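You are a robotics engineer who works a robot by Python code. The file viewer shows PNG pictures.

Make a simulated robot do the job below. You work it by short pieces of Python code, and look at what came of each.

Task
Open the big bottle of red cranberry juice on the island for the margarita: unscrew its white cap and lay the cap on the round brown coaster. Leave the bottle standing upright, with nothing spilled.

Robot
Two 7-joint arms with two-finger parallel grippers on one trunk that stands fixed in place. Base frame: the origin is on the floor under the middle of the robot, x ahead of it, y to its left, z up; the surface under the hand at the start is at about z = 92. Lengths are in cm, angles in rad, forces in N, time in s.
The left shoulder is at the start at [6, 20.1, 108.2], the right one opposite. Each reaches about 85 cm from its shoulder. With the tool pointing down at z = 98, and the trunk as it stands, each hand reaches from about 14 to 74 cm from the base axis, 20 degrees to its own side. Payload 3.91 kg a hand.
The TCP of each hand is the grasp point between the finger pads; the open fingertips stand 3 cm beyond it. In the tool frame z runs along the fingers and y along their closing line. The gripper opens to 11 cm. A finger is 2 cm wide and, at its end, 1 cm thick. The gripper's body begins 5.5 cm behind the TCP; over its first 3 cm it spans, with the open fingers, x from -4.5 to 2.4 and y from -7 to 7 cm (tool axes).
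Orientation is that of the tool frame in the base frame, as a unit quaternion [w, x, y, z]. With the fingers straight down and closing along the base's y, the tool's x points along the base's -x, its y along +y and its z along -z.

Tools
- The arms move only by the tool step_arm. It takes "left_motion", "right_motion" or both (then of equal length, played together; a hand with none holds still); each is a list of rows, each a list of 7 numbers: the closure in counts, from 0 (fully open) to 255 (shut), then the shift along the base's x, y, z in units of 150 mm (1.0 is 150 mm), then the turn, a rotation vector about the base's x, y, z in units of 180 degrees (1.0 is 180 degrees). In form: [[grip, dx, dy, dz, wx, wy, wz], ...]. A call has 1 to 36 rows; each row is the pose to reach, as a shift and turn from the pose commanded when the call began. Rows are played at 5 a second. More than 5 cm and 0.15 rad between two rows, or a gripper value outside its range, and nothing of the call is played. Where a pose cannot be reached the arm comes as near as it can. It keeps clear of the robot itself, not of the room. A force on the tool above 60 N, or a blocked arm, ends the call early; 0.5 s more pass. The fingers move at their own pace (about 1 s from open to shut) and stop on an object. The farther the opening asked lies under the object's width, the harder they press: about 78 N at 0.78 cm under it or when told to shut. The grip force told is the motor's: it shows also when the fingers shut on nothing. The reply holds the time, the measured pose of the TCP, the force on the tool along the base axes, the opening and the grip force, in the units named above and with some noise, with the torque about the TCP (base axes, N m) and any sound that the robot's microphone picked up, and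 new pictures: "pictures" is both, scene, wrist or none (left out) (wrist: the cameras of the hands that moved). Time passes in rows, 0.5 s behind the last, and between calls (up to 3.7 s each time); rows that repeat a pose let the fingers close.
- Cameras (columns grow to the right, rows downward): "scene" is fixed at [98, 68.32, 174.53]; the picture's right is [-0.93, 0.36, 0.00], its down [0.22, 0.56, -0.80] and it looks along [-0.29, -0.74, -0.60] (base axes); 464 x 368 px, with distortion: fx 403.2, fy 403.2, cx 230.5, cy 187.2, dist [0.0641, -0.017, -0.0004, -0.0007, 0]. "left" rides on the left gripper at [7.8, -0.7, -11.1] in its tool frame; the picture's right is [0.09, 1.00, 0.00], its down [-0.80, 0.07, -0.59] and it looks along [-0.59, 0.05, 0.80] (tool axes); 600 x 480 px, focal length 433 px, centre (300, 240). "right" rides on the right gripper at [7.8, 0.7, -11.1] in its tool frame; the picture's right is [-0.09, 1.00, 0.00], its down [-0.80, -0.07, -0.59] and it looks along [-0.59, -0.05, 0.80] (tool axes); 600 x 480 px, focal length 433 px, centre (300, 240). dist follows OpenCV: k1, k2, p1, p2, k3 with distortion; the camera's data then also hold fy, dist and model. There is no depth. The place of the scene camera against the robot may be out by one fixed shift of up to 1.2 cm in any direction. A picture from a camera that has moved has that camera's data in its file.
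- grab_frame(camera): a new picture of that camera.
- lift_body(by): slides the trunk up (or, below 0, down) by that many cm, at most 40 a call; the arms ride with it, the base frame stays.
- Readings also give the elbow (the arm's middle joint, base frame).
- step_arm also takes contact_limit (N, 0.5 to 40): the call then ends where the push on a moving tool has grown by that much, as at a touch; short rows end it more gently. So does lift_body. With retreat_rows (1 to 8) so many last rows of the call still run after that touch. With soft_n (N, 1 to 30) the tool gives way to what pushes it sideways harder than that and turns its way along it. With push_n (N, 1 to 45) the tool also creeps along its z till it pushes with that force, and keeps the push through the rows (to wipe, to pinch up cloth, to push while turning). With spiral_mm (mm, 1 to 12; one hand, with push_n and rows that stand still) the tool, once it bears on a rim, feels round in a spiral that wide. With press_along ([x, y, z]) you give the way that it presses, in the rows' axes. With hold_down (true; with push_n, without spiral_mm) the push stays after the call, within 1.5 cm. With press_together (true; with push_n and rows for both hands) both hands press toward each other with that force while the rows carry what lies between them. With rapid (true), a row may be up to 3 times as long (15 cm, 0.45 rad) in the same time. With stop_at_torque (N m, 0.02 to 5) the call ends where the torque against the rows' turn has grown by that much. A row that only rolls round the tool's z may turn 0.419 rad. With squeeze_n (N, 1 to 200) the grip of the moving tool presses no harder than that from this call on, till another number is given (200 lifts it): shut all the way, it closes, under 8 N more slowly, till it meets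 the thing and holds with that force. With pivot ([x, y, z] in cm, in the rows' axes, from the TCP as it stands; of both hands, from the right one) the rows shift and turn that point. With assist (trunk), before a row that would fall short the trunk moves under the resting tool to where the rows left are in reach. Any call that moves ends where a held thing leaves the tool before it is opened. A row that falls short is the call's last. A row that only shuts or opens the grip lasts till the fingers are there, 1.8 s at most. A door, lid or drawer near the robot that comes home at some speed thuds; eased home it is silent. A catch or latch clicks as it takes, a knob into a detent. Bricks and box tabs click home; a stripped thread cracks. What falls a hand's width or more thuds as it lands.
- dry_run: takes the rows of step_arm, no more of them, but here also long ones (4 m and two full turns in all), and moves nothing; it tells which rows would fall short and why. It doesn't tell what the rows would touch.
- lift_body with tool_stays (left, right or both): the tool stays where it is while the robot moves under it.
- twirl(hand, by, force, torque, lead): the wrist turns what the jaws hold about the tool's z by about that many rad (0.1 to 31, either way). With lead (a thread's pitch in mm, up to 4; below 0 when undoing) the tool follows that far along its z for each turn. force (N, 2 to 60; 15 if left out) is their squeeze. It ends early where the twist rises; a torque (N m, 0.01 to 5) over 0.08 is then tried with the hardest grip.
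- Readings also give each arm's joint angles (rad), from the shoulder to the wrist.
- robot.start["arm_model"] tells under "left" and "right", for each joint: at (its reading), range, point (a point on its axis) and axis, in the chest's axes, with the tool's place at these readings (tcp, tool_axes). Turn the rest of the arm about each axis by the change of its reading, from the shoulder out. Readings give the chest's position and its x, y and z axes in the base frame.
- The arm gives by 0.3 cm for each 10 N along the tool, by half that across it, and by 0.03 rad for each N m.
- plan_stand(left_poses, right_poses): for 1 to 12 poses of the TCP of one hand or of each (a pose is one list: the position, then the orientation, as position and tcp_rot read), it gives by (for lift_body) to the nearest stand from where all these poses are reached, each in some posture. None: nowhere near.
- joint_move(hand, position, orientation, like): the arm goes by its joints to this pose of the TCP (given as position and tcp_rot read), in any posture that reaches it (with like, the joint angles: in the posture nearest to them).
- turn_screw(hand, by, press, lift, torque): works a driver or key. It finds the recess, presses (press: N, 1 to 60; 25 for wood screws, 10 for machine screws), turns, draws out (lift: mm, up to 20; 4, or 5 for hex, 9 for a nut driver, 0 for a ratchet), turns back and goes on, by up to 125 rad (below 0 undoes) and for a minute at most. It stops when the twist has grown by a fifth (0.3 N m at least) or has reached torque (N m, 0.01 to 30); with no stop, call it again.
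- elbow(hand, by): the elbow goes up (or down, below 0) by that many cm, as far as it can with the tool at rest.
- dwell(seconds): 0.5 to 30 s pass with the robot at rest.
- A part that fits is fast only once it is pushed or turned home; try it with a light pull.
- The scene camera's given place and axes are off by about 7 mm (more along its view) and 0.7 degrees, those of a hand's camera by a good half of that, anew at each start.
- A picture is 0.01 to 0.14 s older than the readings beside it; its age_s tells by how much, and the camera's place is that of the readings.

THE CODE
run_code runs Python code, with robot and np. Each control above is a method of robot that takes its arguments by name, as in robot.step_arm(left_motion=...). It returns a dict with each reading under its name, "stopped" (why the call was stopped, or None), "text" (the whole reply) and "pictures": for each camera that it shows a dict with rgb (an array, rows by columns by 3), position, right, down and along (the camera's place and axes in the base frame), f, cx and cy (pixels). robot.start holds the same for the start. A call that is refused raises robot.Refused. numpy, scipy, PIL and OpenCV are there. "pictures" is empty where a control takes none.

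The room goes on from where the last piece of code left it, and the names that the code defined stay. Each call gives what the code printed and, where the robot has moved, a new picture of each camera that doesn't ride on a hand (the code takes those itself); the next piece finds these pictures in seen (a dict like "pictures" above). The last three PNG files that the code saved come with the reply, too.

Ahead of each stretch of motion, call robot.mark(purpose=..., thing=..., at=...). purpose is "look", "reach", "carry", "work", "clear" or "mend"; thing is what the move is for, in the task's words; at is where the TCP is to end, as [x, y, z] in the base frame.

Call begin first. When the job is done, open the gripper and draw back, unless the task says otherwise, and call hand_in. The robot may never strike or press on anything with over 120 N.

Request:
begin()

```text
The code runs in /workdir/runs/start0.
time_s: 0.0
left_position: [35.18, 13.54, 129.14]
left_tcp_rot: [0.0, -0.001, 1.0, 0.0]
left_ft_force: [0.1, -0.3, 0.0]
left_ft_torque: [0.0, 0.0, 0.0]
left_grip_width: 11.01
left_gripper_force: 0.0
left_joint angles: [-0.614, 0.134, -0.003, 1.33, -0.298, 1.871, 0.552]
left_elbow: [9.89, 29.14, 140.29]
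right_position: [35.38, -13.34, 132.41]
right_tcp_rot: [0.0, 0.0, 1.0, 0.0]
right_ft_force: [0.0, 0.7, -0.5]
right_ft_torque: [0.02, 0.0, 0.0]
right_grip_width: 10.96
right_gripper_force: 0.1
right_joint angles: [-0.51, 0.176, 0.164, 1.189, -0.326, 1.984, 0.574]
right_elbow: [11.52, -28.8, 140.44]
trunk travel left (down, up): [-52.6, 6.4]
chest position: [0.14, -0.13, 108.2]
chest axes: [[1.0, 0.0004, -0.0012], [-0.0004, 1.0, 0.0], [0.0012, 0.0, 1.0]]
at 0 s; pictures: scene
```

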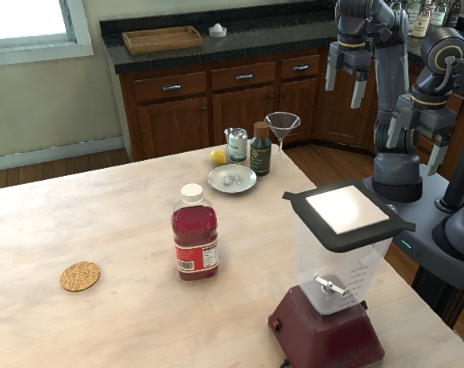

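```python
from PIL import Image
import cv2, json
print(robot.start.keys())
print(robot.start['arm_model'])
def save(p,name,scale=1,crop=None):
    im=Image.fromarray(np.asarray(p['rgb']).astype(np.uint8))
    if crop: im=im.crop(crop)
    im=im.resize((int(im.width*scale),int(im.height*scale)),Image.LANCZOS); im.save(name)
P0={}
for c in ['scene','left','right']:
    r=robot.grab_frame(camera=c)
    p=r['pictures'][c]; P0[c]=p
    print(c,{k:v for k,v in p.items() if k!='rgb'})
save(P0['scene'],'s.png',2.5); save(P0['left'],'l.png',1.5); save(P0['right'],'r.png',1.5)
```

```text
dict_keys(['stopped', 'text', 'time_s', 'left_position', 'left_tcp_rot', 'left_ft_force', 'left_ft_torque', 'left_grip_width', 'left_gripper_force', 'left_joint angles', 'left_elbow', 'right_position', 'right_tcp_rot', 'right_ft_force', 'right_ft_torque', 'right_grip_width', 'right_gripper_force', 'right_joint angles', 'right_elbow', 'trunk travel left (down, up)', 'chest position', 'chest axes', 'pictures', 'arm_model'])
{'left': {'at': [-0.61523, 0.13439, -0.00297, 1.33029, -0.29775, 1.87064, 0.55205], 'range': [[-2.25147, 2.25147], [-1.46608, 2.05949], [-2.56563, 2.56563], [0.03491, 2.6529], [-2.86234, 2.86234], [-2.00713, 2.00713], [-3.00197, 3.00197]], 'point': [[5.89, 14.62, -15.09], [5.87, 20.14, 0.03], [6.97, 22.85, 9.74], [9.53, 29.17, 32.39], [17.65, 24.18, 35.36], [34.9, 13.56, 41.65], [34.91, 13.56, 34.65]], 'axis': [[-0.0011, 0.3429, 0.9394], [0.5775, 0.7671, -0.2793], [-0.1082, -0.2672, -0.9576], [0.5751, 0.7689, -0.2795], [-0.8134, 0.5006, -0.2965], [0.524, 0.8517, 0.0006], [-0.0013, 0.0001, 1.0]], 'slides': [False, False, False, False, False, False, False], 'tcp': [34.93, 13.55, 21.15], 'tool_axes': [[-1.0, -0.0006, -0.0013], [-0.0006, 1.0, 0.0], [0.0013, -0.0001, -1.0]]}, 'right':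 {'at': [-0.51051, 0.17575, 0.16389, 1.18787, -0.32725, 1.98496, 0.57369], 'range': [[-2.25147, 2.25147], [-1.46608, 2.05949], [-2.56563, 2.56563], [0.03491, 2.6529], [-2.86234, 2.86234], [-2.00713, 2.00713], [-3.00197, 3.00197]], 'point': [[5.89, -14.62, -15.09], [5.87, -20.14, 0.03], [7.4, -22.75, 9.71], [10.98, -28.84, 32.29], [18.66, -23.89, 36.31], [34.97, -13.36, 44.87], [34.98, -13.35, 37.87]], 'axis': [[0.0011, 0.3429, -0.9394], [-0.4889, 0.8196, 0.2986], [0.1514, -0.2574, 0.9544], [-0.6225, 0.7252, 0.2943], [0.7688, 0.4963, 0.4033], [-0.5424, 0.8401, 0.0002], [0.0007, 0.0007, -1.0]], 'slides': [False, False, False, False, False, False, False], 'tcp': [34.99, -13.34, 24.37], 'tool_axes': [[-1.0, 0.0003, -0.0007], [0.0003, 1.0, 0.0007], [0.0007, 0.0007, -1.0]]}}
scene {'position': array([ 98.  ,  68.32, 174.53]), 'right': array([-0.9319,  0.3627,  0.    ]), 'down': array([ 0.2179,  0.5598, -0.7994]), 'along': array([-0.2899, -0.745 , -0.6007]), 'f': 403.2, 'cx': 230.5, 'cy': 187.2, 'fy': 403.2, 'dist': array([ 0.0641, -0.017 , -0.0004, -0.0007,  0.    ]), 'model': 'radial', 'age_s': 0.037}
left {'position': array([ 27.4 ,  12.82, 140.4 ]), 'right': array([-8.770e-02,  9.961e-01, -2.000e-04]), 'down': array([0.8013, 0.0707, 0.594 ]), 'along': array([ 0.5918,  0.0519, -0.8044]), 'f': 433.0, 'cx': 300.0, 'cy': 240.0, 'age_s': 0.039}
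right {'position': array([ 27.62, -12.81, 143.72]), 'right': array([ 8.760e-02,  9.961e-01, -6.000e-04]), 'down': array([ 0.8028, -0.0702,  0.5921]), 'along': array([ 0.5898, -0.0524, -0.8059]), 'f': 433.0, 'cx': 300.0, 'cy': 240.0, 'age_s': 0.029}
at 0 s; pictures: s.png, l.png, r.png
```

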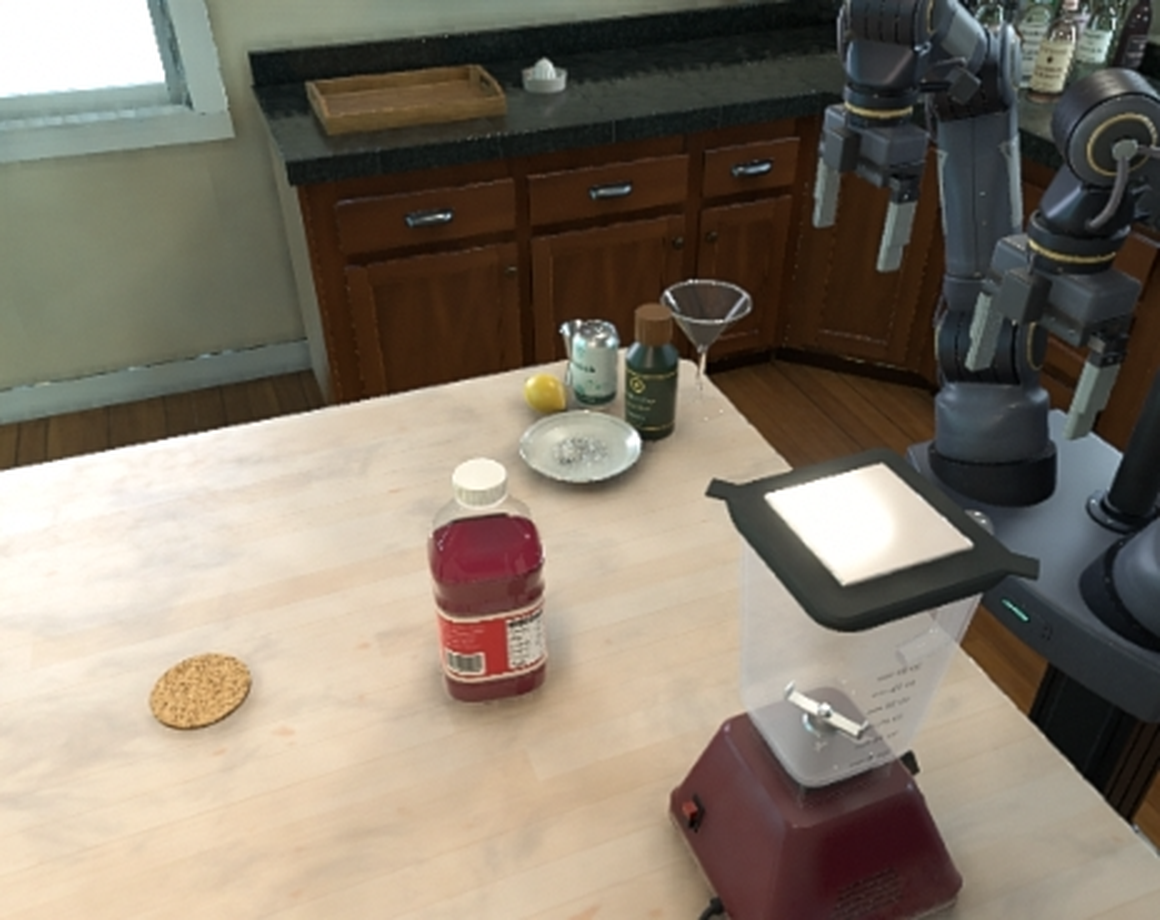

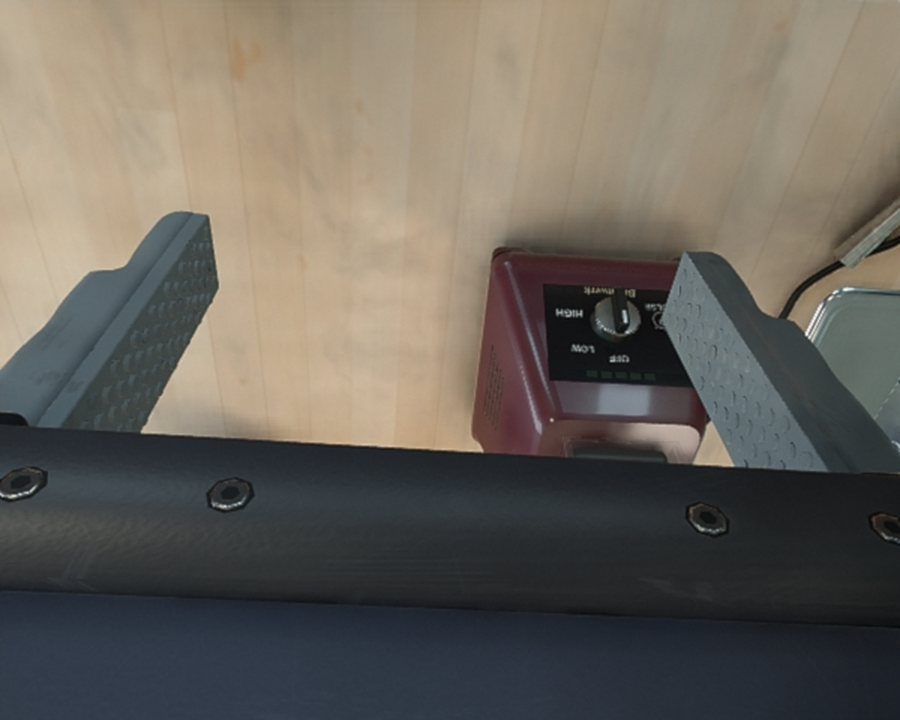

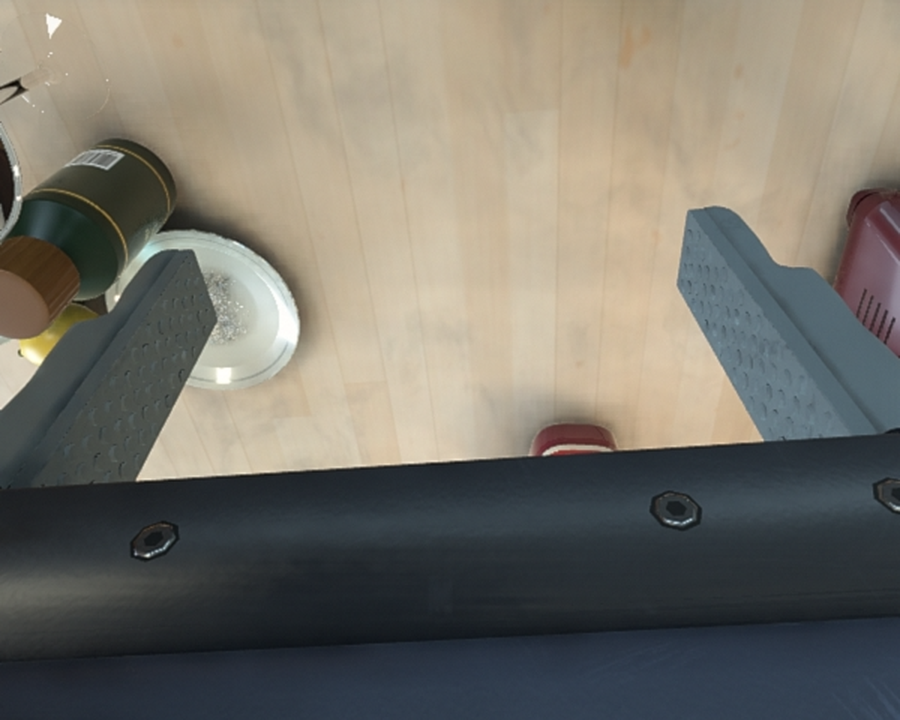

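```python
def ray(p,u,v):
    if 'dist' in p:
        K=np.array([[p['f'],0,p['cx']],[0,p.get('fy',p['f']),p['cy']],[0,0,1]])
        x,y=cv2.undistortPoints(np.array([[[u,v]]],float),K,np.array(p['dist']))[0,0]
    else: x,y=(u-p['cx'])/p['f'],(v-p['cy'])/p['f']
    d=np.array(p['along'])+x*np.array(p['right'])+y*np.array(p['down'])
    return np.array(p['position']),d/np.linalg.norm(d)
def onz(p,u,v,z=92):
    o,d=ray(p,u,v); return o+d*(z-o[2])/d[2]
def proj(p,X):
    X=np.atleast_2d(X)-p['position']
    x=X@p['right']/(X@p['along']); y=X@p['down']/(X@p['along'])
    if 'dist' in p:
        k1,k2,p1,p2,k3=p['dist']; r2=x*x+y*y; g=1+k1*r2+k2*r2**2+k3*r2**3
        x,y=x*g+2*p1*x*y+p2*(r2+2*x*x), y*g+p1*(r2+2*y*y)+2*p2*x*y
    return np.stack([p['cx']+p['f']*x,p['cy']+p['f']*y],-1)
def tri(*rs):
    A=np.zeros((3,3));b=np.zeros(3)
    for o,d in rs:
        M=np.eye(3)-np.outer(d,d);A+=M;b+=M@o
    X=np.linalg.solve(A,b)
    return X,[np.linalg.norm(np.cross(X-o,d)) for o,d in rs]
np.set_printoptions(precision=2,suppress=True)
def avg(c,n=8):
    ps=[robot.grab_frame(camera=c)['pictures'][c] for i in range(n)]
    p=dict(ps[-1]); p['rgb']=np.mean([np.asarray(q['rgb'],float) for q in ps],0); return p
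S=avg('scene'); S0=S
save(S,'s.png',8,(150,170,250,295))
save(S,'s2.png',8,(45,245,125,305))
for n,uv in dict(coaster=(80.3,276.3),bl=(180,280),br=(218,275),plate=(232,180),green=(260,172),glass=(281,162),blA=(268,325),blB=(384,360),corner=(278,144),edge=(463,344)).items(): print(n,onz(S,*uv))
print(onz(P0['right'],354,292),onz(P0['right'],410,292),onz(P0['right'],382,283))
print(onz(P0['left'],330,165),onz(P0['right'],570,128))
for z in [110,112,114,116,118]: print(z,onz(S,192,189.5,z))
for z in [125,130,135]: print(z,[onz(S,u,v,z) for u,v in [(284,195),(333,251),(414,226),(356,181)]])
```

```text
coaster [108.73 -12.17  92.  ]
bl [84.97 -1.36 92.  ]
br [75.21  0.67 92.  ]
plate [ 56.17 -37.74  92.  ]
green [ 45.02 -38.65  92.  ]
glass [ 35.05 -41.74  92.  ]
blA [69.41 18.96 92.  ]
blB [49.85 35.44 92.  ]
corner [ 30.26 -53.78  92.  ]
edge [31.2  38.36 92.  ]
[76.68 -8.35 92.  ] [77.48  0.72 92.  ] [75.11 -3.86 92.  ]
[51.24 18.62 92.  ] [51.17 18.83 92.  ]
110 [ 76.7  -14.46 110.  ]
112 [ 77.36 -11.89 112.  ]
114 [ 78.02  -9.33 114.  ]
116 [ 78.68  -6.76 116.  ]
118 [ 79.34  -4.2  118.  ]
125 [array([ 65.1 ,  13.17, 125.  ]), array([ 64.51,  29.8 , 125.  ]), array([ 47.62,  29.64, 125.  ]), array([ 49.04,  14.35, 125.  ])]
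130 [array([ 68.42,  18.74, 130.  ]), array([ 67.89,  33.69, 130.  ]), array([ 52.71,  33.54, 130.  ]), array([ 53.98,  19.8 , 130.  ])]
135 [array([ 71.75,  24.3 , 135.  ]), array([ 71.27,  37.58, 135.  ]), array([ 57.79,  37.45, 135.  ]), array([ 58.92,  25.25, 135.  ])]
at 0 s; pictures: s.png, s2.png
```

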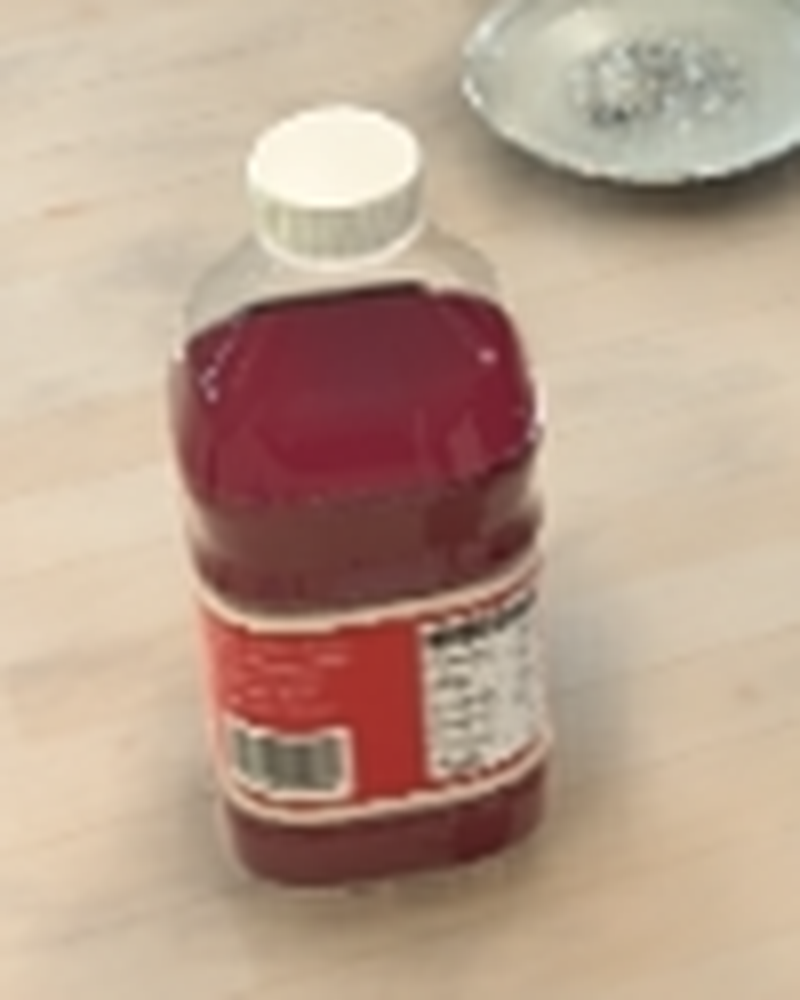

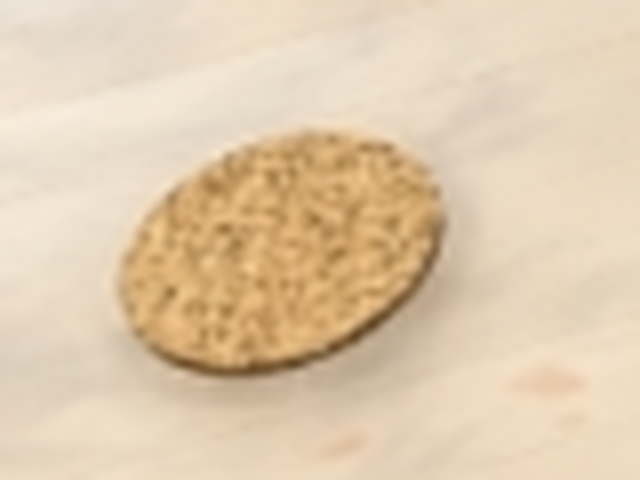

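```python
from PIL import ImageDraw
def overlay(p,pts,name,scale=2.5,crop=None,lines=()):
    im=Image.fromarray(np.asarray(p['rgb']).astype(np.uint8))
    ox,oy=0,0
    if crop: im=im.crop(crop); ox,oy=crop[:2]
    im=im.resize((int(im.width*scale),int(im.height*scale)),Image.LANCZOS); d=ImageDraw.Draw(im)
    f=lambda X:(proj(p,X)+0.5-[ox,oy])*scale
    if len(pts):
        for u,v in f(np.array(pts,float)): d.ellipse([u-3,v-3,u+3,v+3],outline=(0,255,0),width=2)
    for L in lines: d.line([tuple(x) for x in f(np.array(L,float))],fill=(0,90,255),width=1)
    im.save(name)
st=robot.start
pts=[np.array(st[h+'_position'])+[0,s*6,-3] for h in('left','right') for s in(-1,1)]+[[6,-20.1,108.2],st['right_elbow']]
lines=[[[x,y,92] for y in np.linspace(-50,40,10)] for x in range(30,130,10)]+[[[x,y,92] for x in np.linspace(30,120,10)] for y in range(-50,50,10)]
overlay(S,pts,'s.png',lines=lines)
from scipy.spatial.transform import Rotation as Rot
def q_of(R): 
    q=Rot.from_matrix(R).as_quat(); return [q[3],q[0],q[1],q[2]]
def R_of(q): return Rot.from_quat([q[1],q[2],q[3],q[0]]).as_matrix()
Rdown=np.diag([-1.,1,-1])
def Rtool(pitch,yaw=0,roll=0): # pitch deg from straight down toward forward
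    return Rot.from_euler('z',yaw,degrees=True).as_matrix()@Rot.from_euler('y',-pitch,degrees=True).as_matrix()@Rdown@Rot.from_euler('z',roll,degrees=True).as_matrix()
for x in [108,100,95,90,85,80]:
    for pit in [45,70,85]:
        try:
            r=robot.plan_stand(right_poses=[[x,-12,95]+q_of(Rtool(pit,5))]); print(x,pit,r['text'])
        except robot.Refused as e: print(x,pit,'ref',e)
```

```text
108 45 by: None
108 70 by: None
108 85 by: None
100 45 by: None
100 70 by: None
100 85 by: None
95 45 by: None
95 70 by: None
95 85 by: None
90 45 by: None
90 70 by: None
90 85 by: None
85 45 by: None
85 70 by: 0.0
85 85 by: -10.0
80 45 by: 0.0
80 70 by: 0.0
80 85 by: -10.0
at 0 s; pictures: scene, s.png
```

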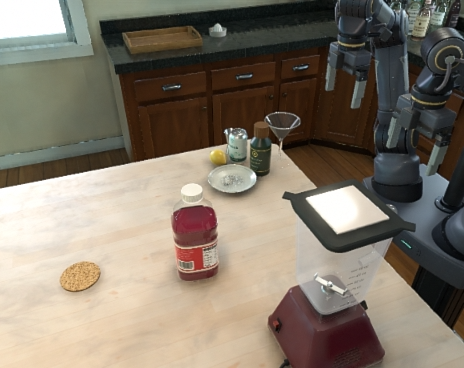

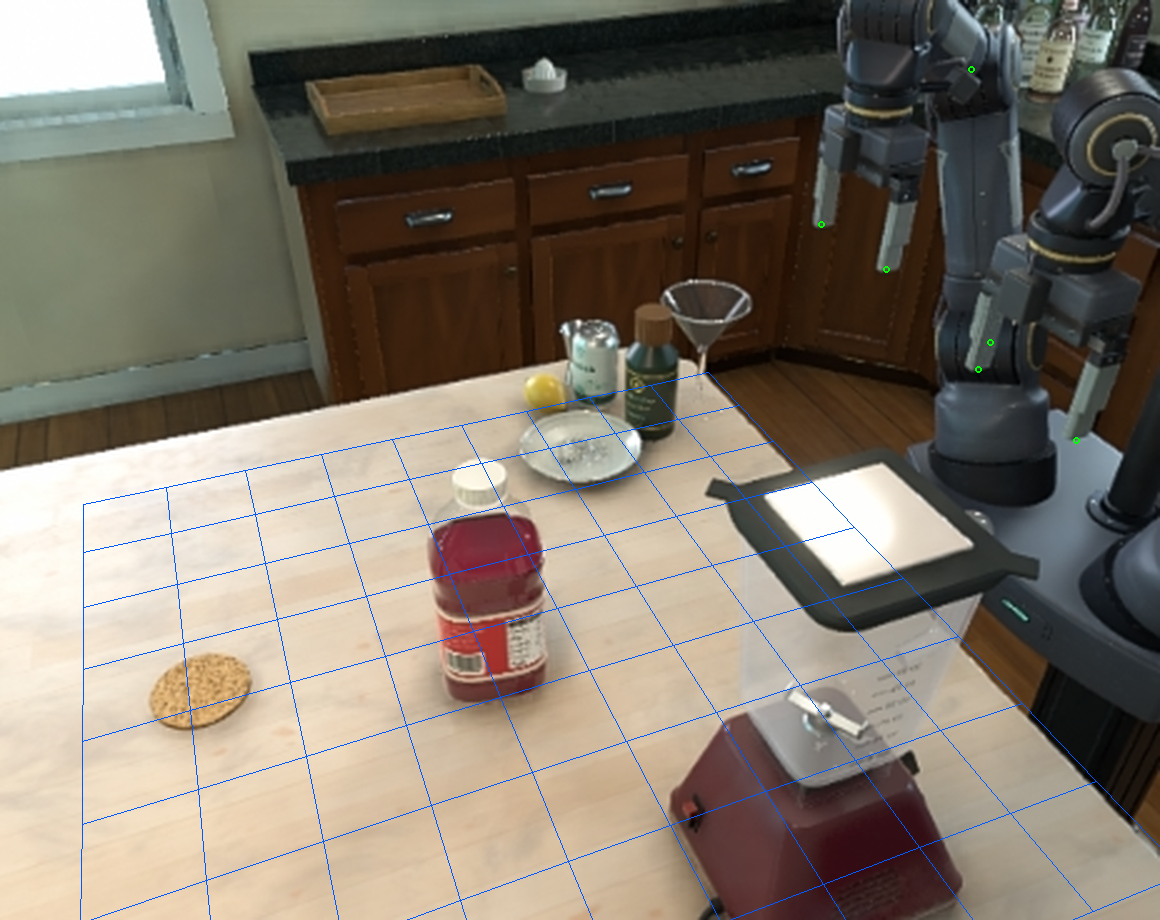

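```python
L0=avg('left');R0=avg('right')
save(L0,'l.png',5,(420,90,600,330)); save(R0,'r.png',4,(0,0,240,290)); save(S,'s.png',7,(195,100,315,205))
for uv in [(562,173),(598,140),(560,194),(540,215),(598,195)]: print(uv,onz(L0,*uv))
for p in (L0,R0): print([onz(p,*uv) for uv in [(0,0),(599,0),(0,290),(599,290)]])
r=robot.dry_run(right_motion=[[0,(108.7-35.4)/15,0.1,(95-132.4)/15,0,-80/180,0]]); print(r['text'])
```

```text
(562, 173) [49.79 47.57 92.  ]
(598, 140) [45.2  49.88 92.  ]
(560, 194) [52.73 48.66 92.  ]
(540, 215) [56.07 47.44 92.  ]
(598, 195) [52.44 53.61 92.  ]
[array([ 36.3 , -16.11,  92.  ]), array([31.12, 42.73, 92.  ]), array([ 76.42, -28.63,  92.  ]), array([68.42, 62.01, 92.  ])]
[array([ 31.46, -44.91,  92.  ]), array([36.98, 17.93, 92.  ]), array([ 71.25, -65.48,  92.  ]), array([79.69, 31.16, 92.  ])]
right hand would fall short: row 1 (row 1: joint 4 at its end (1 is at the shoulder); short by 24.0 cm and 0.401 rad; no clear posture reaches the last pose from here; with assist the robot looks for a place from which the rows are in reach)
at 0 s; pictures: scene, l.png, r.png, s.png
```

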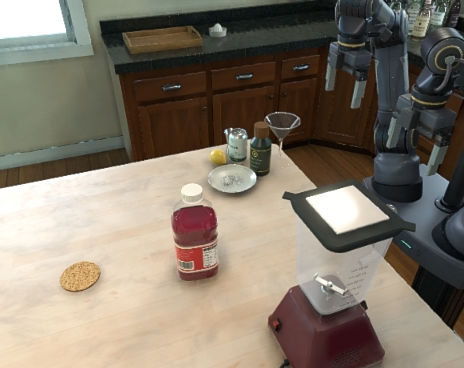

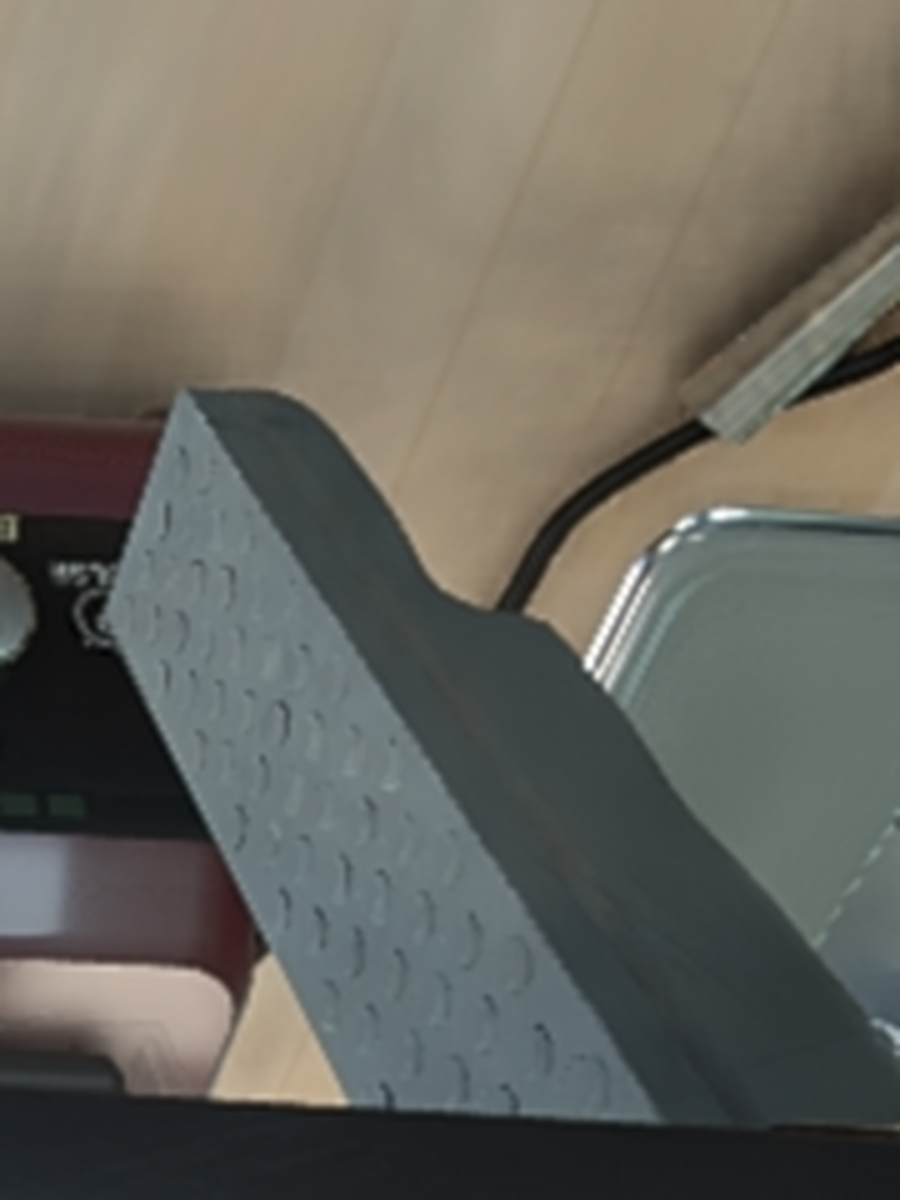

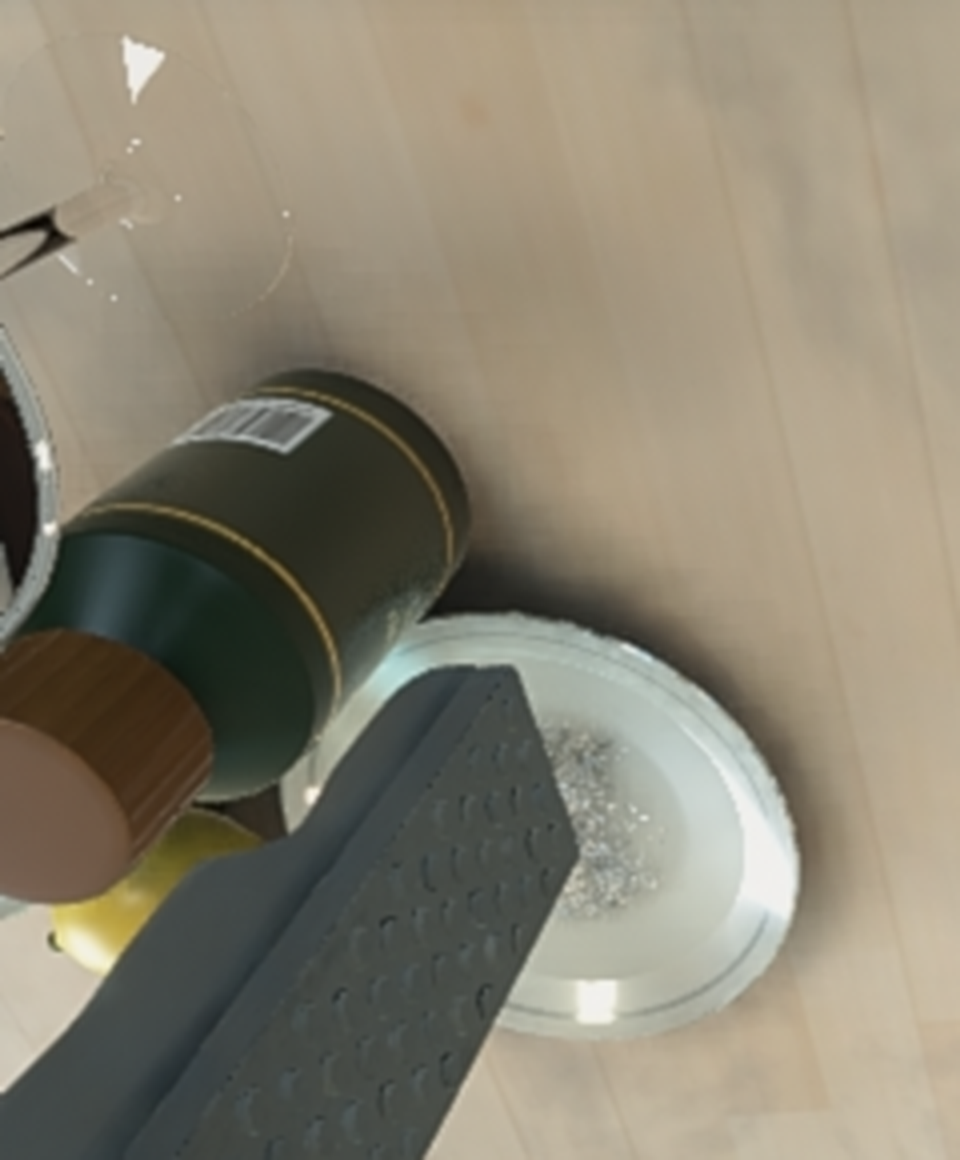

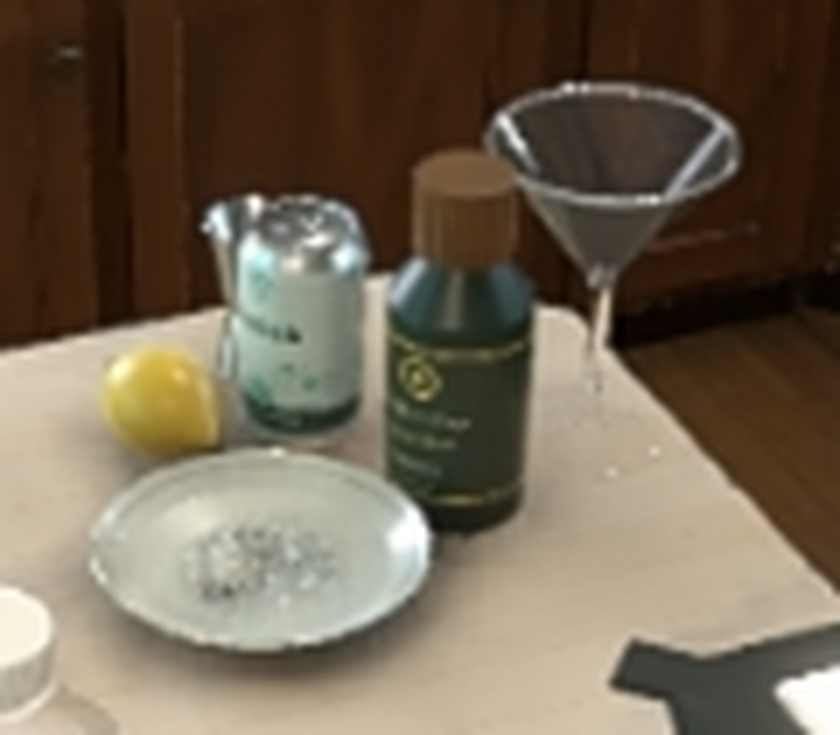

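```python
AM=robot.start['arm_model']
def fk(hand,q,chest=np.array([0.14,-0.13,108.2])):
    m=AM[hand]; pts=np.array(m['point'],float); ax=np.array(m['axis'],float); tcp=np.array(m['tcp'],float); T=np.array(m['tool_axes'],float).T
    for i in range(7):
        Rr=Rot.from_rotvec(ax[i]/np.linalg.norm(ax[i])*(q[i]-m['at'][i])).as_matrix(); o=pts[i].copy()
        pts[i+1:]=(pts[i+1:]-o)@Rr.T+o; ax[i+1:]=ax[i+1:]@Rr.T; tcp=Rr@(tcp-o)+o; T=Rr@T
    return tcp+chest,T,pts+chest
for q4 in [0.035,0.1,0.2,0.3,0.5]:
    q=list(AM['right']['at']); q[3]=q4
    t,T,pts=fk('right',q); print(q4,np.linalg.norm(pts[5]-pts[1]),np.linalg.norm(t-pts[5]))
for x in [86,87,88,89]:
    for z,pit in [(94,75),(95,80),(98,83),(100,90)]:
        print(x,z,pit,robot.plan_stand(right_poses=[[x,-13.7,z]+q_of(Rtool(pit,4.5))])['text'],end=' | ')
    print()
# coaster rim
rim=np.array([onz(S,45+u/8-.5,245+v/8-.5,92.4) for u,v in [(120,285),(200,367),(330,340),(420,255),(443,200),(330,128),(220,160),(150,220)]])
A=np.c_[2*rim[:,:2],np.ones(len(rim))]; s=np.linalg.lstsq(A,(rim[:,:2]**2).sum(1),rcond=None)[0]; print('coaster',s[:2],np.sqrt(s[2]+s[0]**2+s[1]**2))
sc=lambda u,v:(195+u/7-.5,100+v/7-.5)
print('green top',tri(ray(S,*sc(465,175)),ray(R0,20/4,810/4)))
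print('glass stem foot',tri(ray(S,*sc(590,425)),ray(R0,135/4,197/4)))
print('glass bowl bottom',tri(ray(S,*sc(602,275)),ray(R0,-5,255/4)))
for z in (106,108,110): print(z,onz(S,*sc(613,145),z),np.linalg.norm(onz(S,*sc(487,140),z)-onz(S,*sc(740,152),z)))
print('plate',onz(S,*sc(90,555),94),onz(S,*sc(433,545),94))
```

```text
0.035 64.99039759812284 20.50001951218583
0.1 64.91892552424153 20.50001951218582
0.2 64.67534970625047 20.50001951218582
0.3 64.27038356927362 20.50001951218583
0.5 62.98075236696317 20.500019512185844
86 94 75 by: -10.0 | 86 95 80 by: -10.0 | 86 98 83 by: 0.0 | 86 100 90 by: 0.0 | 
87 94 75 by: -10.0 | 87 95 80 by: -10.0 | 87 98 83 by: 0.0 | 87 100 90 by: 0.0 | 
88 94 75 by: None | 88 95 80 by: None | 88 98 83 by: None | 88 100 90 by: None | 
89 94 75 by: None | 89 95 80 by: None | 89 98 83 by: None | 89 100 90 by: None | 
coaster [108.76 -12.31] 4.859380773775828
green top (array([ 45.09, -40.31, 110.63]), [np.float64(0.42177137304578427), np.float64(0.4217713730457866)])
glass stem foot (array([ 36.01, -42.58,  92.87]), [np.float64(0.47039190921745244), np.float64(0.4703919092174529)])
glass bowl bottom (array([ 35.79, -42.08, 101.73]), [np.float64(0.1504090467502864), np.float64(0.15040904675028385)])
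106 [ 32.89 -47.51 106.  ] 12.98573883478684
108 [ 34.79 -44.13 108.  ] 12.606759151880468
110 [ 36.69 -40.75 110.  ] 12.227779468974084
plate [ 64.77 -38.89  94.  ] [ 48.82 -33.58  94.  ]
at 0 s; pictures: scene
```

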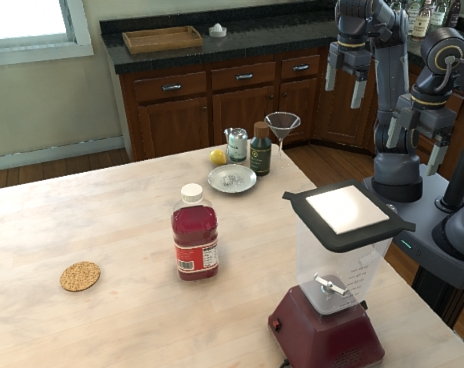

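```python
from scipy.spatial.transform import Slerp
CMD={'left':[np.array(st['left_position']),R_of(st['left_tcp_rot']),0],'right':[np.array(st['right_position']),R_of(st['right_tcp_rot']),0]}
def rows_of(hand,poses):
    p0,R0_,_=CMD[hand]
    return [[float(g)]+list((np.array(p)-p0)/15)+list(Rot.from_matrix(R@R0_.T).as_rotvec()/np.pi) for p,R,g in poses]
def ease(n):
    t=np.arange(1,n+1)/n; a=0.25
    v=1/(1-a)
    return np.where(t<a,v*t*t/(2*a),np.where(t>1-a,1-v*(1-t)**2/(2*a),v*(t-a/2)))
def line(hand,p,R=None,g=None,n=None,via=None,step=3.0,astep=0.105):
    p0,Ra,g0=CMD[hand]; p=np.array(p,float); R=Ra if R is None else R; g=g0 if g is None else g
    ang=Rot.from_matrix(R@Ra.T).magnitude()
    L=np.linalg.norm(p-p0) if via is None else np.linalg.norm(np.array(via)-p0)+np.linalg.norm(p-np.array(via))
    if n is None: n=int(max(2,np.ceil(L/step),np.ceil(ang/astep)))
    sl=Slerp([0,1],Rot.from_matrix([Ra,R])); out=[]
    for s in np.clip(ease(n),0,1):
        pp=p0+(p-p0)*s if via is None else (1-s)**2*p0+2*s*(1-s)*np.array(via)+s*s*p
        out.append((pp,sl(s).as_matrix(),g))
    return out
def dry(**kw):
    return robot.dry_run(**{h+'_motion':rows_of(h,ps) for h,ps in kw.items()})['text']
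def show(r,hands=('left','right')):
    print('stopped:',r['stopped'],'t',r.get('time_s'))
    for h in hands: print(h,*[f"{k}={r.get(h+'_'+k)}" for k in ['position','tcp_rot','ft_force','ft_torque','grip_width','gripper_force','joint angles','elbow']])
    for l in r['text'].split('\n'):
        if not l.startswith(('left_','right_','time_s','chest axes','trunk')): print(l)
def go(left=None,right=None,**kw):
    global last
    m={h:ps for h,ps in (('left',left),('right',right)) if ps is not None}
    r=robot.step_arm(**{h+'_motion':rows_of(h,ps) for h,ps in m.items()},**kw); last=r
    for h,ps in m.items():
        if r['stopped'] or 'push_n' in kw or 'soft_n' in kw: CMD[h]=[np.array(r[h+'_position']),R_of(r[h+'_tcp_rot']),ps[-1][2]]
        else: CMD[h]=[np.array(ps[-1][0]),ps[-1][1],ps[-1][2]]
    show(r,list(m)); return r
for x in [88,89,90,91]:
    print(x,dry(right=[([x,-13.7,98],Rtool(83,4.5),0)]))
ps=line('left',[33,20,136],Rtool(20,65))
t=dry(left=ps); print(t)
if 'short' not in t:
    robot.mark(purpose='look',thing='round brown coaster',at=[33,20,136])
    r=go(left=ps); L1=avg('left',4)
    Image.fromarray(L1['rgb'].astype(np.uint8)).crop((0,0,600,330)).rotate(180).resize((1200,660),Image.LANCZOS).save('l.png')
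```

```text
88 every row is in reach
89 every row is in reach
90 every row is in reach
91 right hand would fall short: row 1 (row 1: joint 4 at its end (1 is at the shoulder); short by 0.3 cm and 0.0 rad; another posture of the arm reaches the last pose; with assist the robot looks for a place from which the rows are in reach)
every row is in reach
stopped: None t 3.8
left position=[33.0, 20.04, 136.12] tcp_rot=[0.145, -0.53, 0.83, 0.095] ft_force=[0.4, 0.1, 0.8] ft_torque=[-0.04, 0.01, -0.01] grip_width=11.01 gripper_force=0.0 joint angles=[-1.761, 0.176, -1.232, 1.222, -0.543, 2.016, 1.424] elbow=[4.76, 26.1, 141.66]
left joints allow a turn about the tool's z of: [4.363, -2.618]
chest position: [0.12, -0.13, 108.21]
at 4 s; pictures: scene, l.png
```

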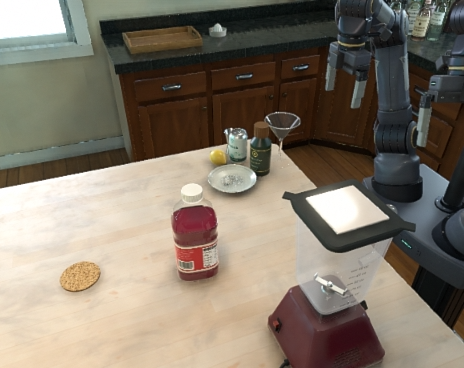

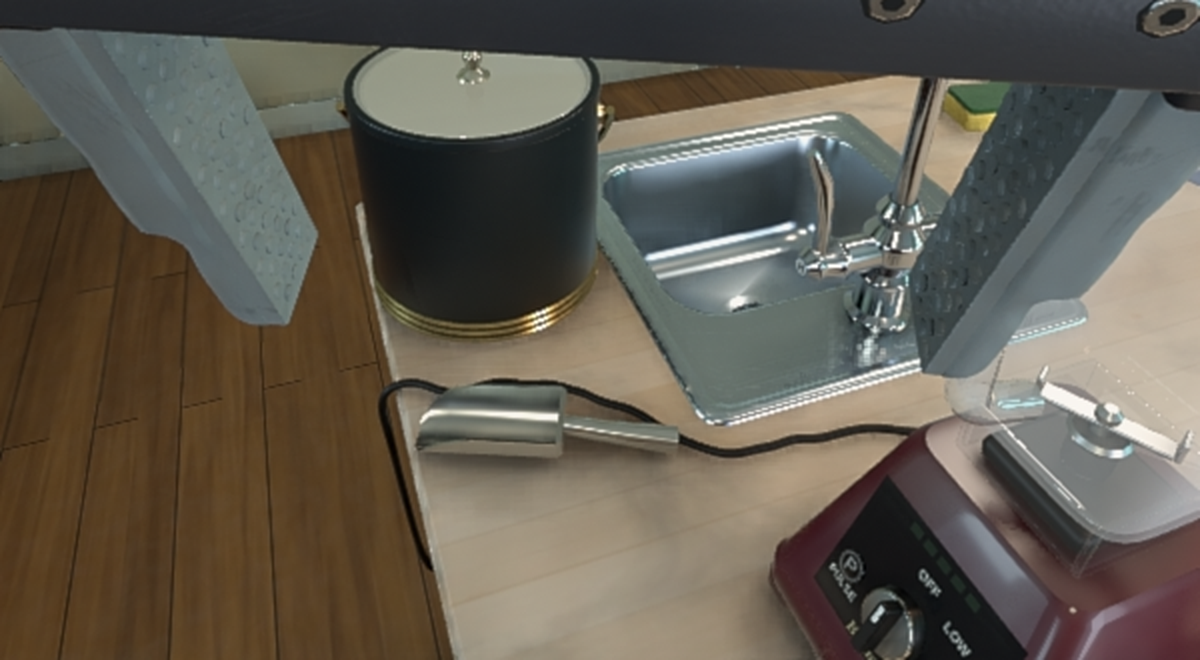

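```python
L1=avg('left',10)
Image.fromarray(L1['rgb'].astype(np.uint8)).crop((245,80,415,160)).resize((170*7,80*7),Image.LANCZOS).save('l.png')
save(L0,'l0.png',12,(540,120,600,190))
f1=lambda u,v:(599.5-u/2,329.5-v/2)
for n,uv in dict(hend=(678,433),hstart=(565,422),tip=(416,445),back1=(563,386),back2=(562,457),edge1=(360,205),edge2=(455,655)).items():
    print(n,[onz(L1,*f1(*uv),z) for z in (92,94,96)])
print(tri(ray(L1,*f1(678,431)),ray(L0,420+720/5,90+430/5)))
print(tri(ray(L1,*f1(712,426)),ray(L0,420+680/5,90+520/5)))
```

```text
hend [array([50.79, 48.3 , 92.  ]), array([49.95, 46.81, 94.  ]), array([49.1 , 45.32, 96.  ])]
hstart [array([43.06, 52.06, 92.  ]), array([42.51, 50.42, 94.  ]), array([41.96, 48.79, 96.  ])]
tip [array([32.01, 53.56, 92.  ]), array([31.89, 51.86, 94.  ]), array([31.76, 50.17, 96.  ])]
back1 [array([44.06, 55.57, 92.  ]), array([43.47, 53.8 , 94.  ]), array([42.88, 52.03, 96.  ])]
back2 [array([41.84, 49.04, 92.  ]), array([41.33, 47.52, 94.  ]), array([40.83, 46.  , 96.  ])]
edge1 [array([32.07, 85.7 , 92.  ]), array([31.94, 82.77, 94.  ]), array([31.82, 79.84, 96.  ])]
edge2 [array([31.43, 37.54, 92.  ]), array([31.33, 36.47, 94.  ]), array([31.23, 35.39, 96.  ])]
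(array([54.17, 54.23, 83.88]), [np.float64(0.2710576867221313), np.float64(0.2710576867221286)])
(array([60.85, 59.42, 76.62]), [np.float64(0.03248712750998702), np.float64(0.032487127509964436)])
at 4 s; pictures: l.png, l0.png
```

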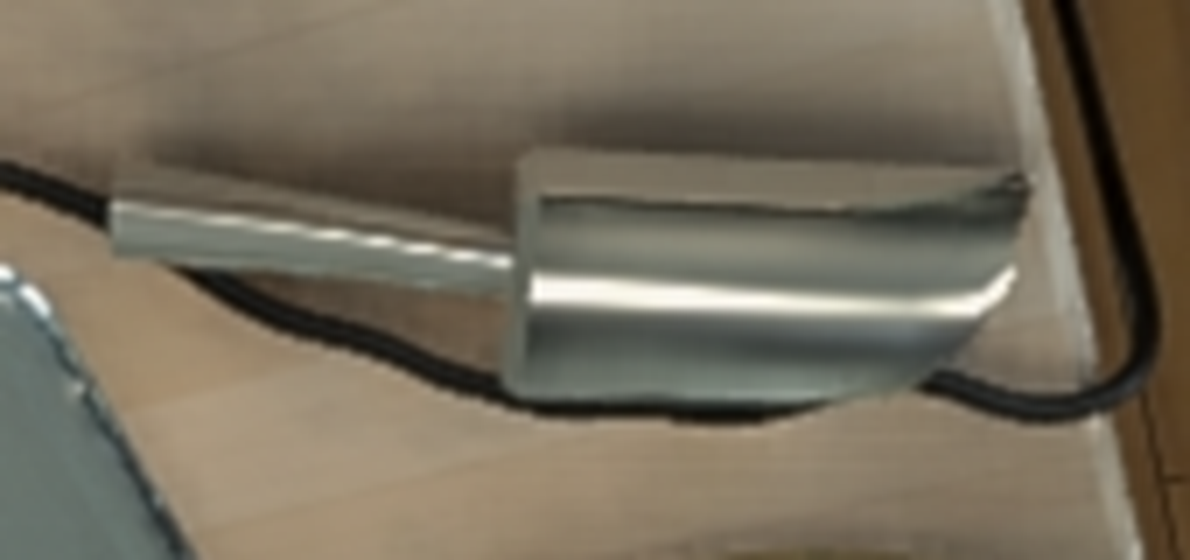

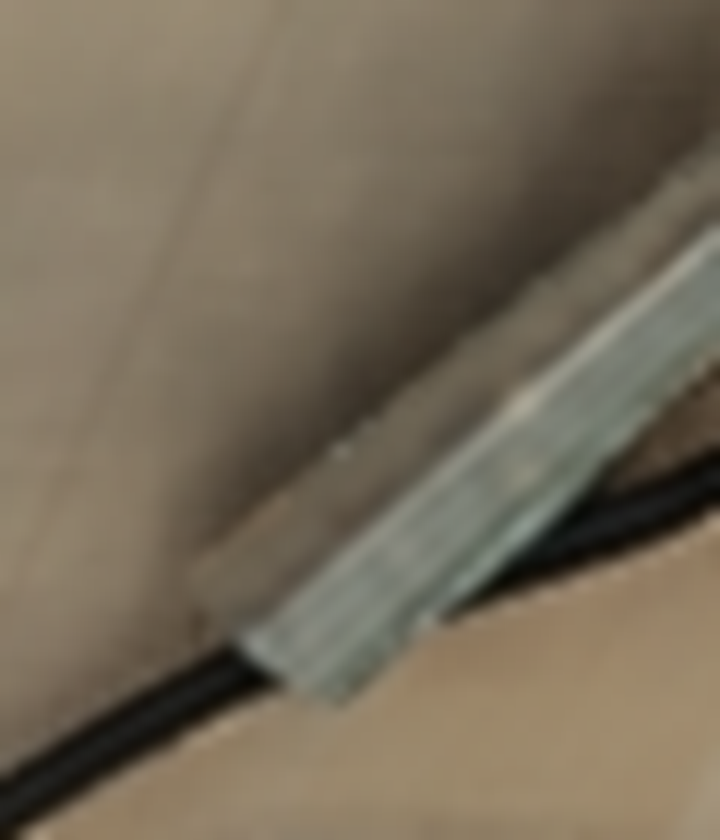

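```python
sb=lambda u,v:(150+u/8-.5,170+v/8-.5)
for z in (95,):
    a,b=onz(S,*sb(290,820),z),onz(S,*sb(490,778),z); print(a,b,np.degrees(np.arctan2(*(a-b)[[1,0]])))
a,b=onz(S,*sb(280,622),104),onz(S,*sb(480,585),104); print(a,b,np.degrees(np.arctan2(*(a-b)[[1,0]])))
save(R0,'r.png',10,(340,265,425,315))
def path(hand,p,ang0,ang1,n,via=None,g=0,p0=None):
    p0=CMD[hand][0] if p0 is None else np.array(p0,float); p=np.array(p,float); out=[]
    for s in np.clip(ease(n),0,1):
        pp=p0+(p-p0)*s if via is None else (1-s)**2*p0+2*s*(1-s)*np.array(via)+s*s*p
        out.append((pp,Rtool(*(np.array(ang0)*(1-s)+np.array(ang1)*s)),g))
    return out
for roll in (-180,180):
    ps=path('right',[64,-4,104],(0,0,0),(80,0,roll),10)
    ps+=[([79,-4,101.5],Rtool(80,0,180),0),([49,-4,101.5],Rtool(80,0,180),0),([77,-1,101.5],Rtool(80,0,180),0),([62,-4,104],Rtool(80,0,180),0),([52,-14,110],Rtool(95,35,180),0),([45,-8,116],Rtool(110,70,180),0),([60,-14,116],Rtool(110,35,180),0),([75,-15,116],Rtool(110,5,180),0),([90,-14,103],Rtool(85,5,180),0)]
    print(roll,dry(right=ps))
for yaw in (0,-60,-120):
    print(yaw,dry(left=path('left',[44,4,134],(20,65,0),(0,yaw,0),6)+[([50,-4,128],Rtool(0,yaw),0),([50,-4,119],Rtool(0,yaw),0)]))
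```

```text
[83.38 -0.81 95.  ] [76.86 -0.14 95.  ] -5.831640574202348
[ 83.15  -0.6  104.  ] [ 77.     0.12 104.  ] -6.6577399961831425
-180 right hand would fall short: row 11 (row 11: joint 4 at its end (1 is at the shoulder); short by 10.2 cm and 4.154 rad; another posture of the arm reaches the last pose; with assist the robot looks for a place from which the rows are in reach)
180 every row is in reach
0 left hand would fall short: row 5, 6, 7 (row 5: joint 6 at its end (1 is at the shoulder); short by 1.0 cm and 0.07 rad; another posture of the arm reaches the last pose; with assist the robot looks for a place from which the rows are in reach)
-60 left hand would fall short: row 5, 6, 7 (row 5: joint 6 at its end (1 is at the shoulder); short by 0.9 cm and 0.087 rad; another posture of the arm reaches the last pose; with assist the robot looks for a place from which the rows are in reach)
-120 left hand would fall short: row 5, 6, 7, 8 (row 5: joint 6 at its end (1 is at the shoulder); short by 2.2 cm and 0.349 rad; another posture of the arm reaches the last pose; with assist the robot looks for a place from which the rows are in reach)
at 4 s; pictures: scene, r.png
```

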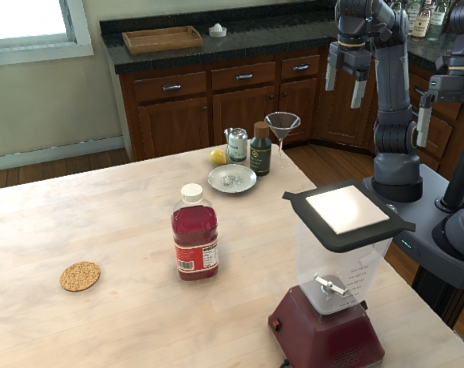

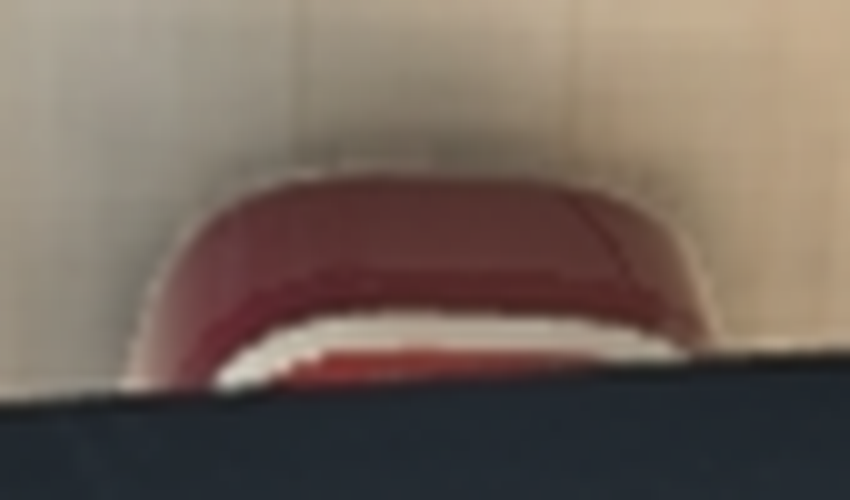

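```python
pr=path('right',[66,-2.7,103.5],(0,0,0),(80,-6,180),35,via=[52,-8,124])
pl=path('left',[38,12,130],(20,65,0),(0,-150,0),35)
t=dry(left=pl,right=pr); print(t)
a=pl[2::4]; b=pr[2::4]
a+=[a[-1],a[-1],([47,-2,125],Rtool(0,-150),0),([47,-2,119],Rtool(0,-150),0),([47,-2,119],Rtool(0,-60),0),([47,-2,119],Rtool(0,30),0),([47,-2,119],Rtool(0,120),0)]
b+=[([79,-4,101.5],Rtool(80,-6,180),0)]+[([46,-2,101.5],Rtool(80,-6,180),0)]*6
t2=dry(left=a,right=b); print(t2)
if 'short' not in t+t2:
    robot.mark(purpose='reach',thing='big bottle of red cranberry juice',at=[79,-4,101.5])
    r=go(left=pl,right=pr); R1=avg('right',6); save(R1,'r.png',2,(0,0,600,330))
```

```text
left hand would fall short: row 27, 28, 29, 30, 31, 32, 33, 34, 35 (row 27: joint 6 at its end (1 is at the shoulder); short by 0.3 cm and 1.606 rad; another posture of the arm reaches the last pose; with assist the robot looks for a place from which the rows are in reach)
left hand would fall short: row 7, 8, 9, 10, 11, 12, 13, 14 (row 7: joint 6 at its end (1 is at the shoulder); short by 0.5 cm and 1.431 rad; another posture of the arm reaches the last pose; with assist the robot looks for a place from which the rows are in reach)
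at 4 s; pictures: scene
```

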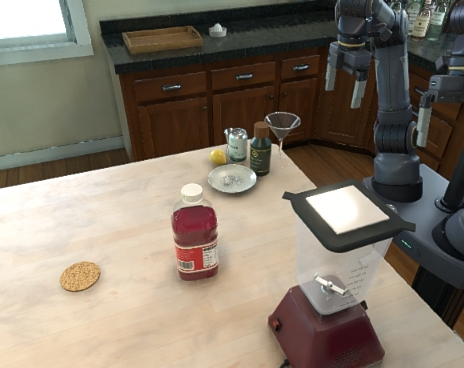

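```python
for wait in ([38,12,126],[42,4,125]):
  for yaw in (-60,-90,-120,-150):
    pl=path('left',wait,(20,65,0),(0,yaw,0),20)
    a=pl+[([47,-2,124],Rtool(0,yaw),0),([47,-2,119],Rtool(0,yaw),0)]+[([47,-2,119],Rtool(0,y),0) for y in range(yaw+30,151,30)]
    print(wait,yaw,len(a),dry(left=a)[:150])
```

```text
[38, 12, 126] -60 29 every row is in reach
[38, 12, 126] -90 30 every row is in reach
[38, 12, 126] -120 31 left hand would fall short: row 18, 19, 20, 21, 22, 23 (row 18: joint 6, 7 at its end (1 is at the shoulder); short by 0.2 cm and 0.855 rad; another p
[38, 12, 126] -150 32 left hand would fall short: row 16, 17, 18, 19, 20, 21, 22, 23, 24 (row 16: joint 6, 7 at its end (1 is at the shoulder); short by 0.1 cm and 0.681 ra
[42, 4, 125] -60 29 every row is in reach
[42, 4, 125] -90 30 every row is in reach
[42, 4, 125] -120 31 left hand would fall short: row 18, 19, 20, 21, 22, 23 (row 18: joint 6, 7 at its end (1 is at the shoulder); short by 0.2 cm and 1.187 rad; another p
[42, 4, 125] -150 32 left hand would fall short: row 16, 17, 18, 19, 20, 21, 22, 23, 24 (row 16: joint 6, 7 at its end (1 is at the shoulder); short by 0.2 cm and 0.977 ra
at 4 s; pictures: scene
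```

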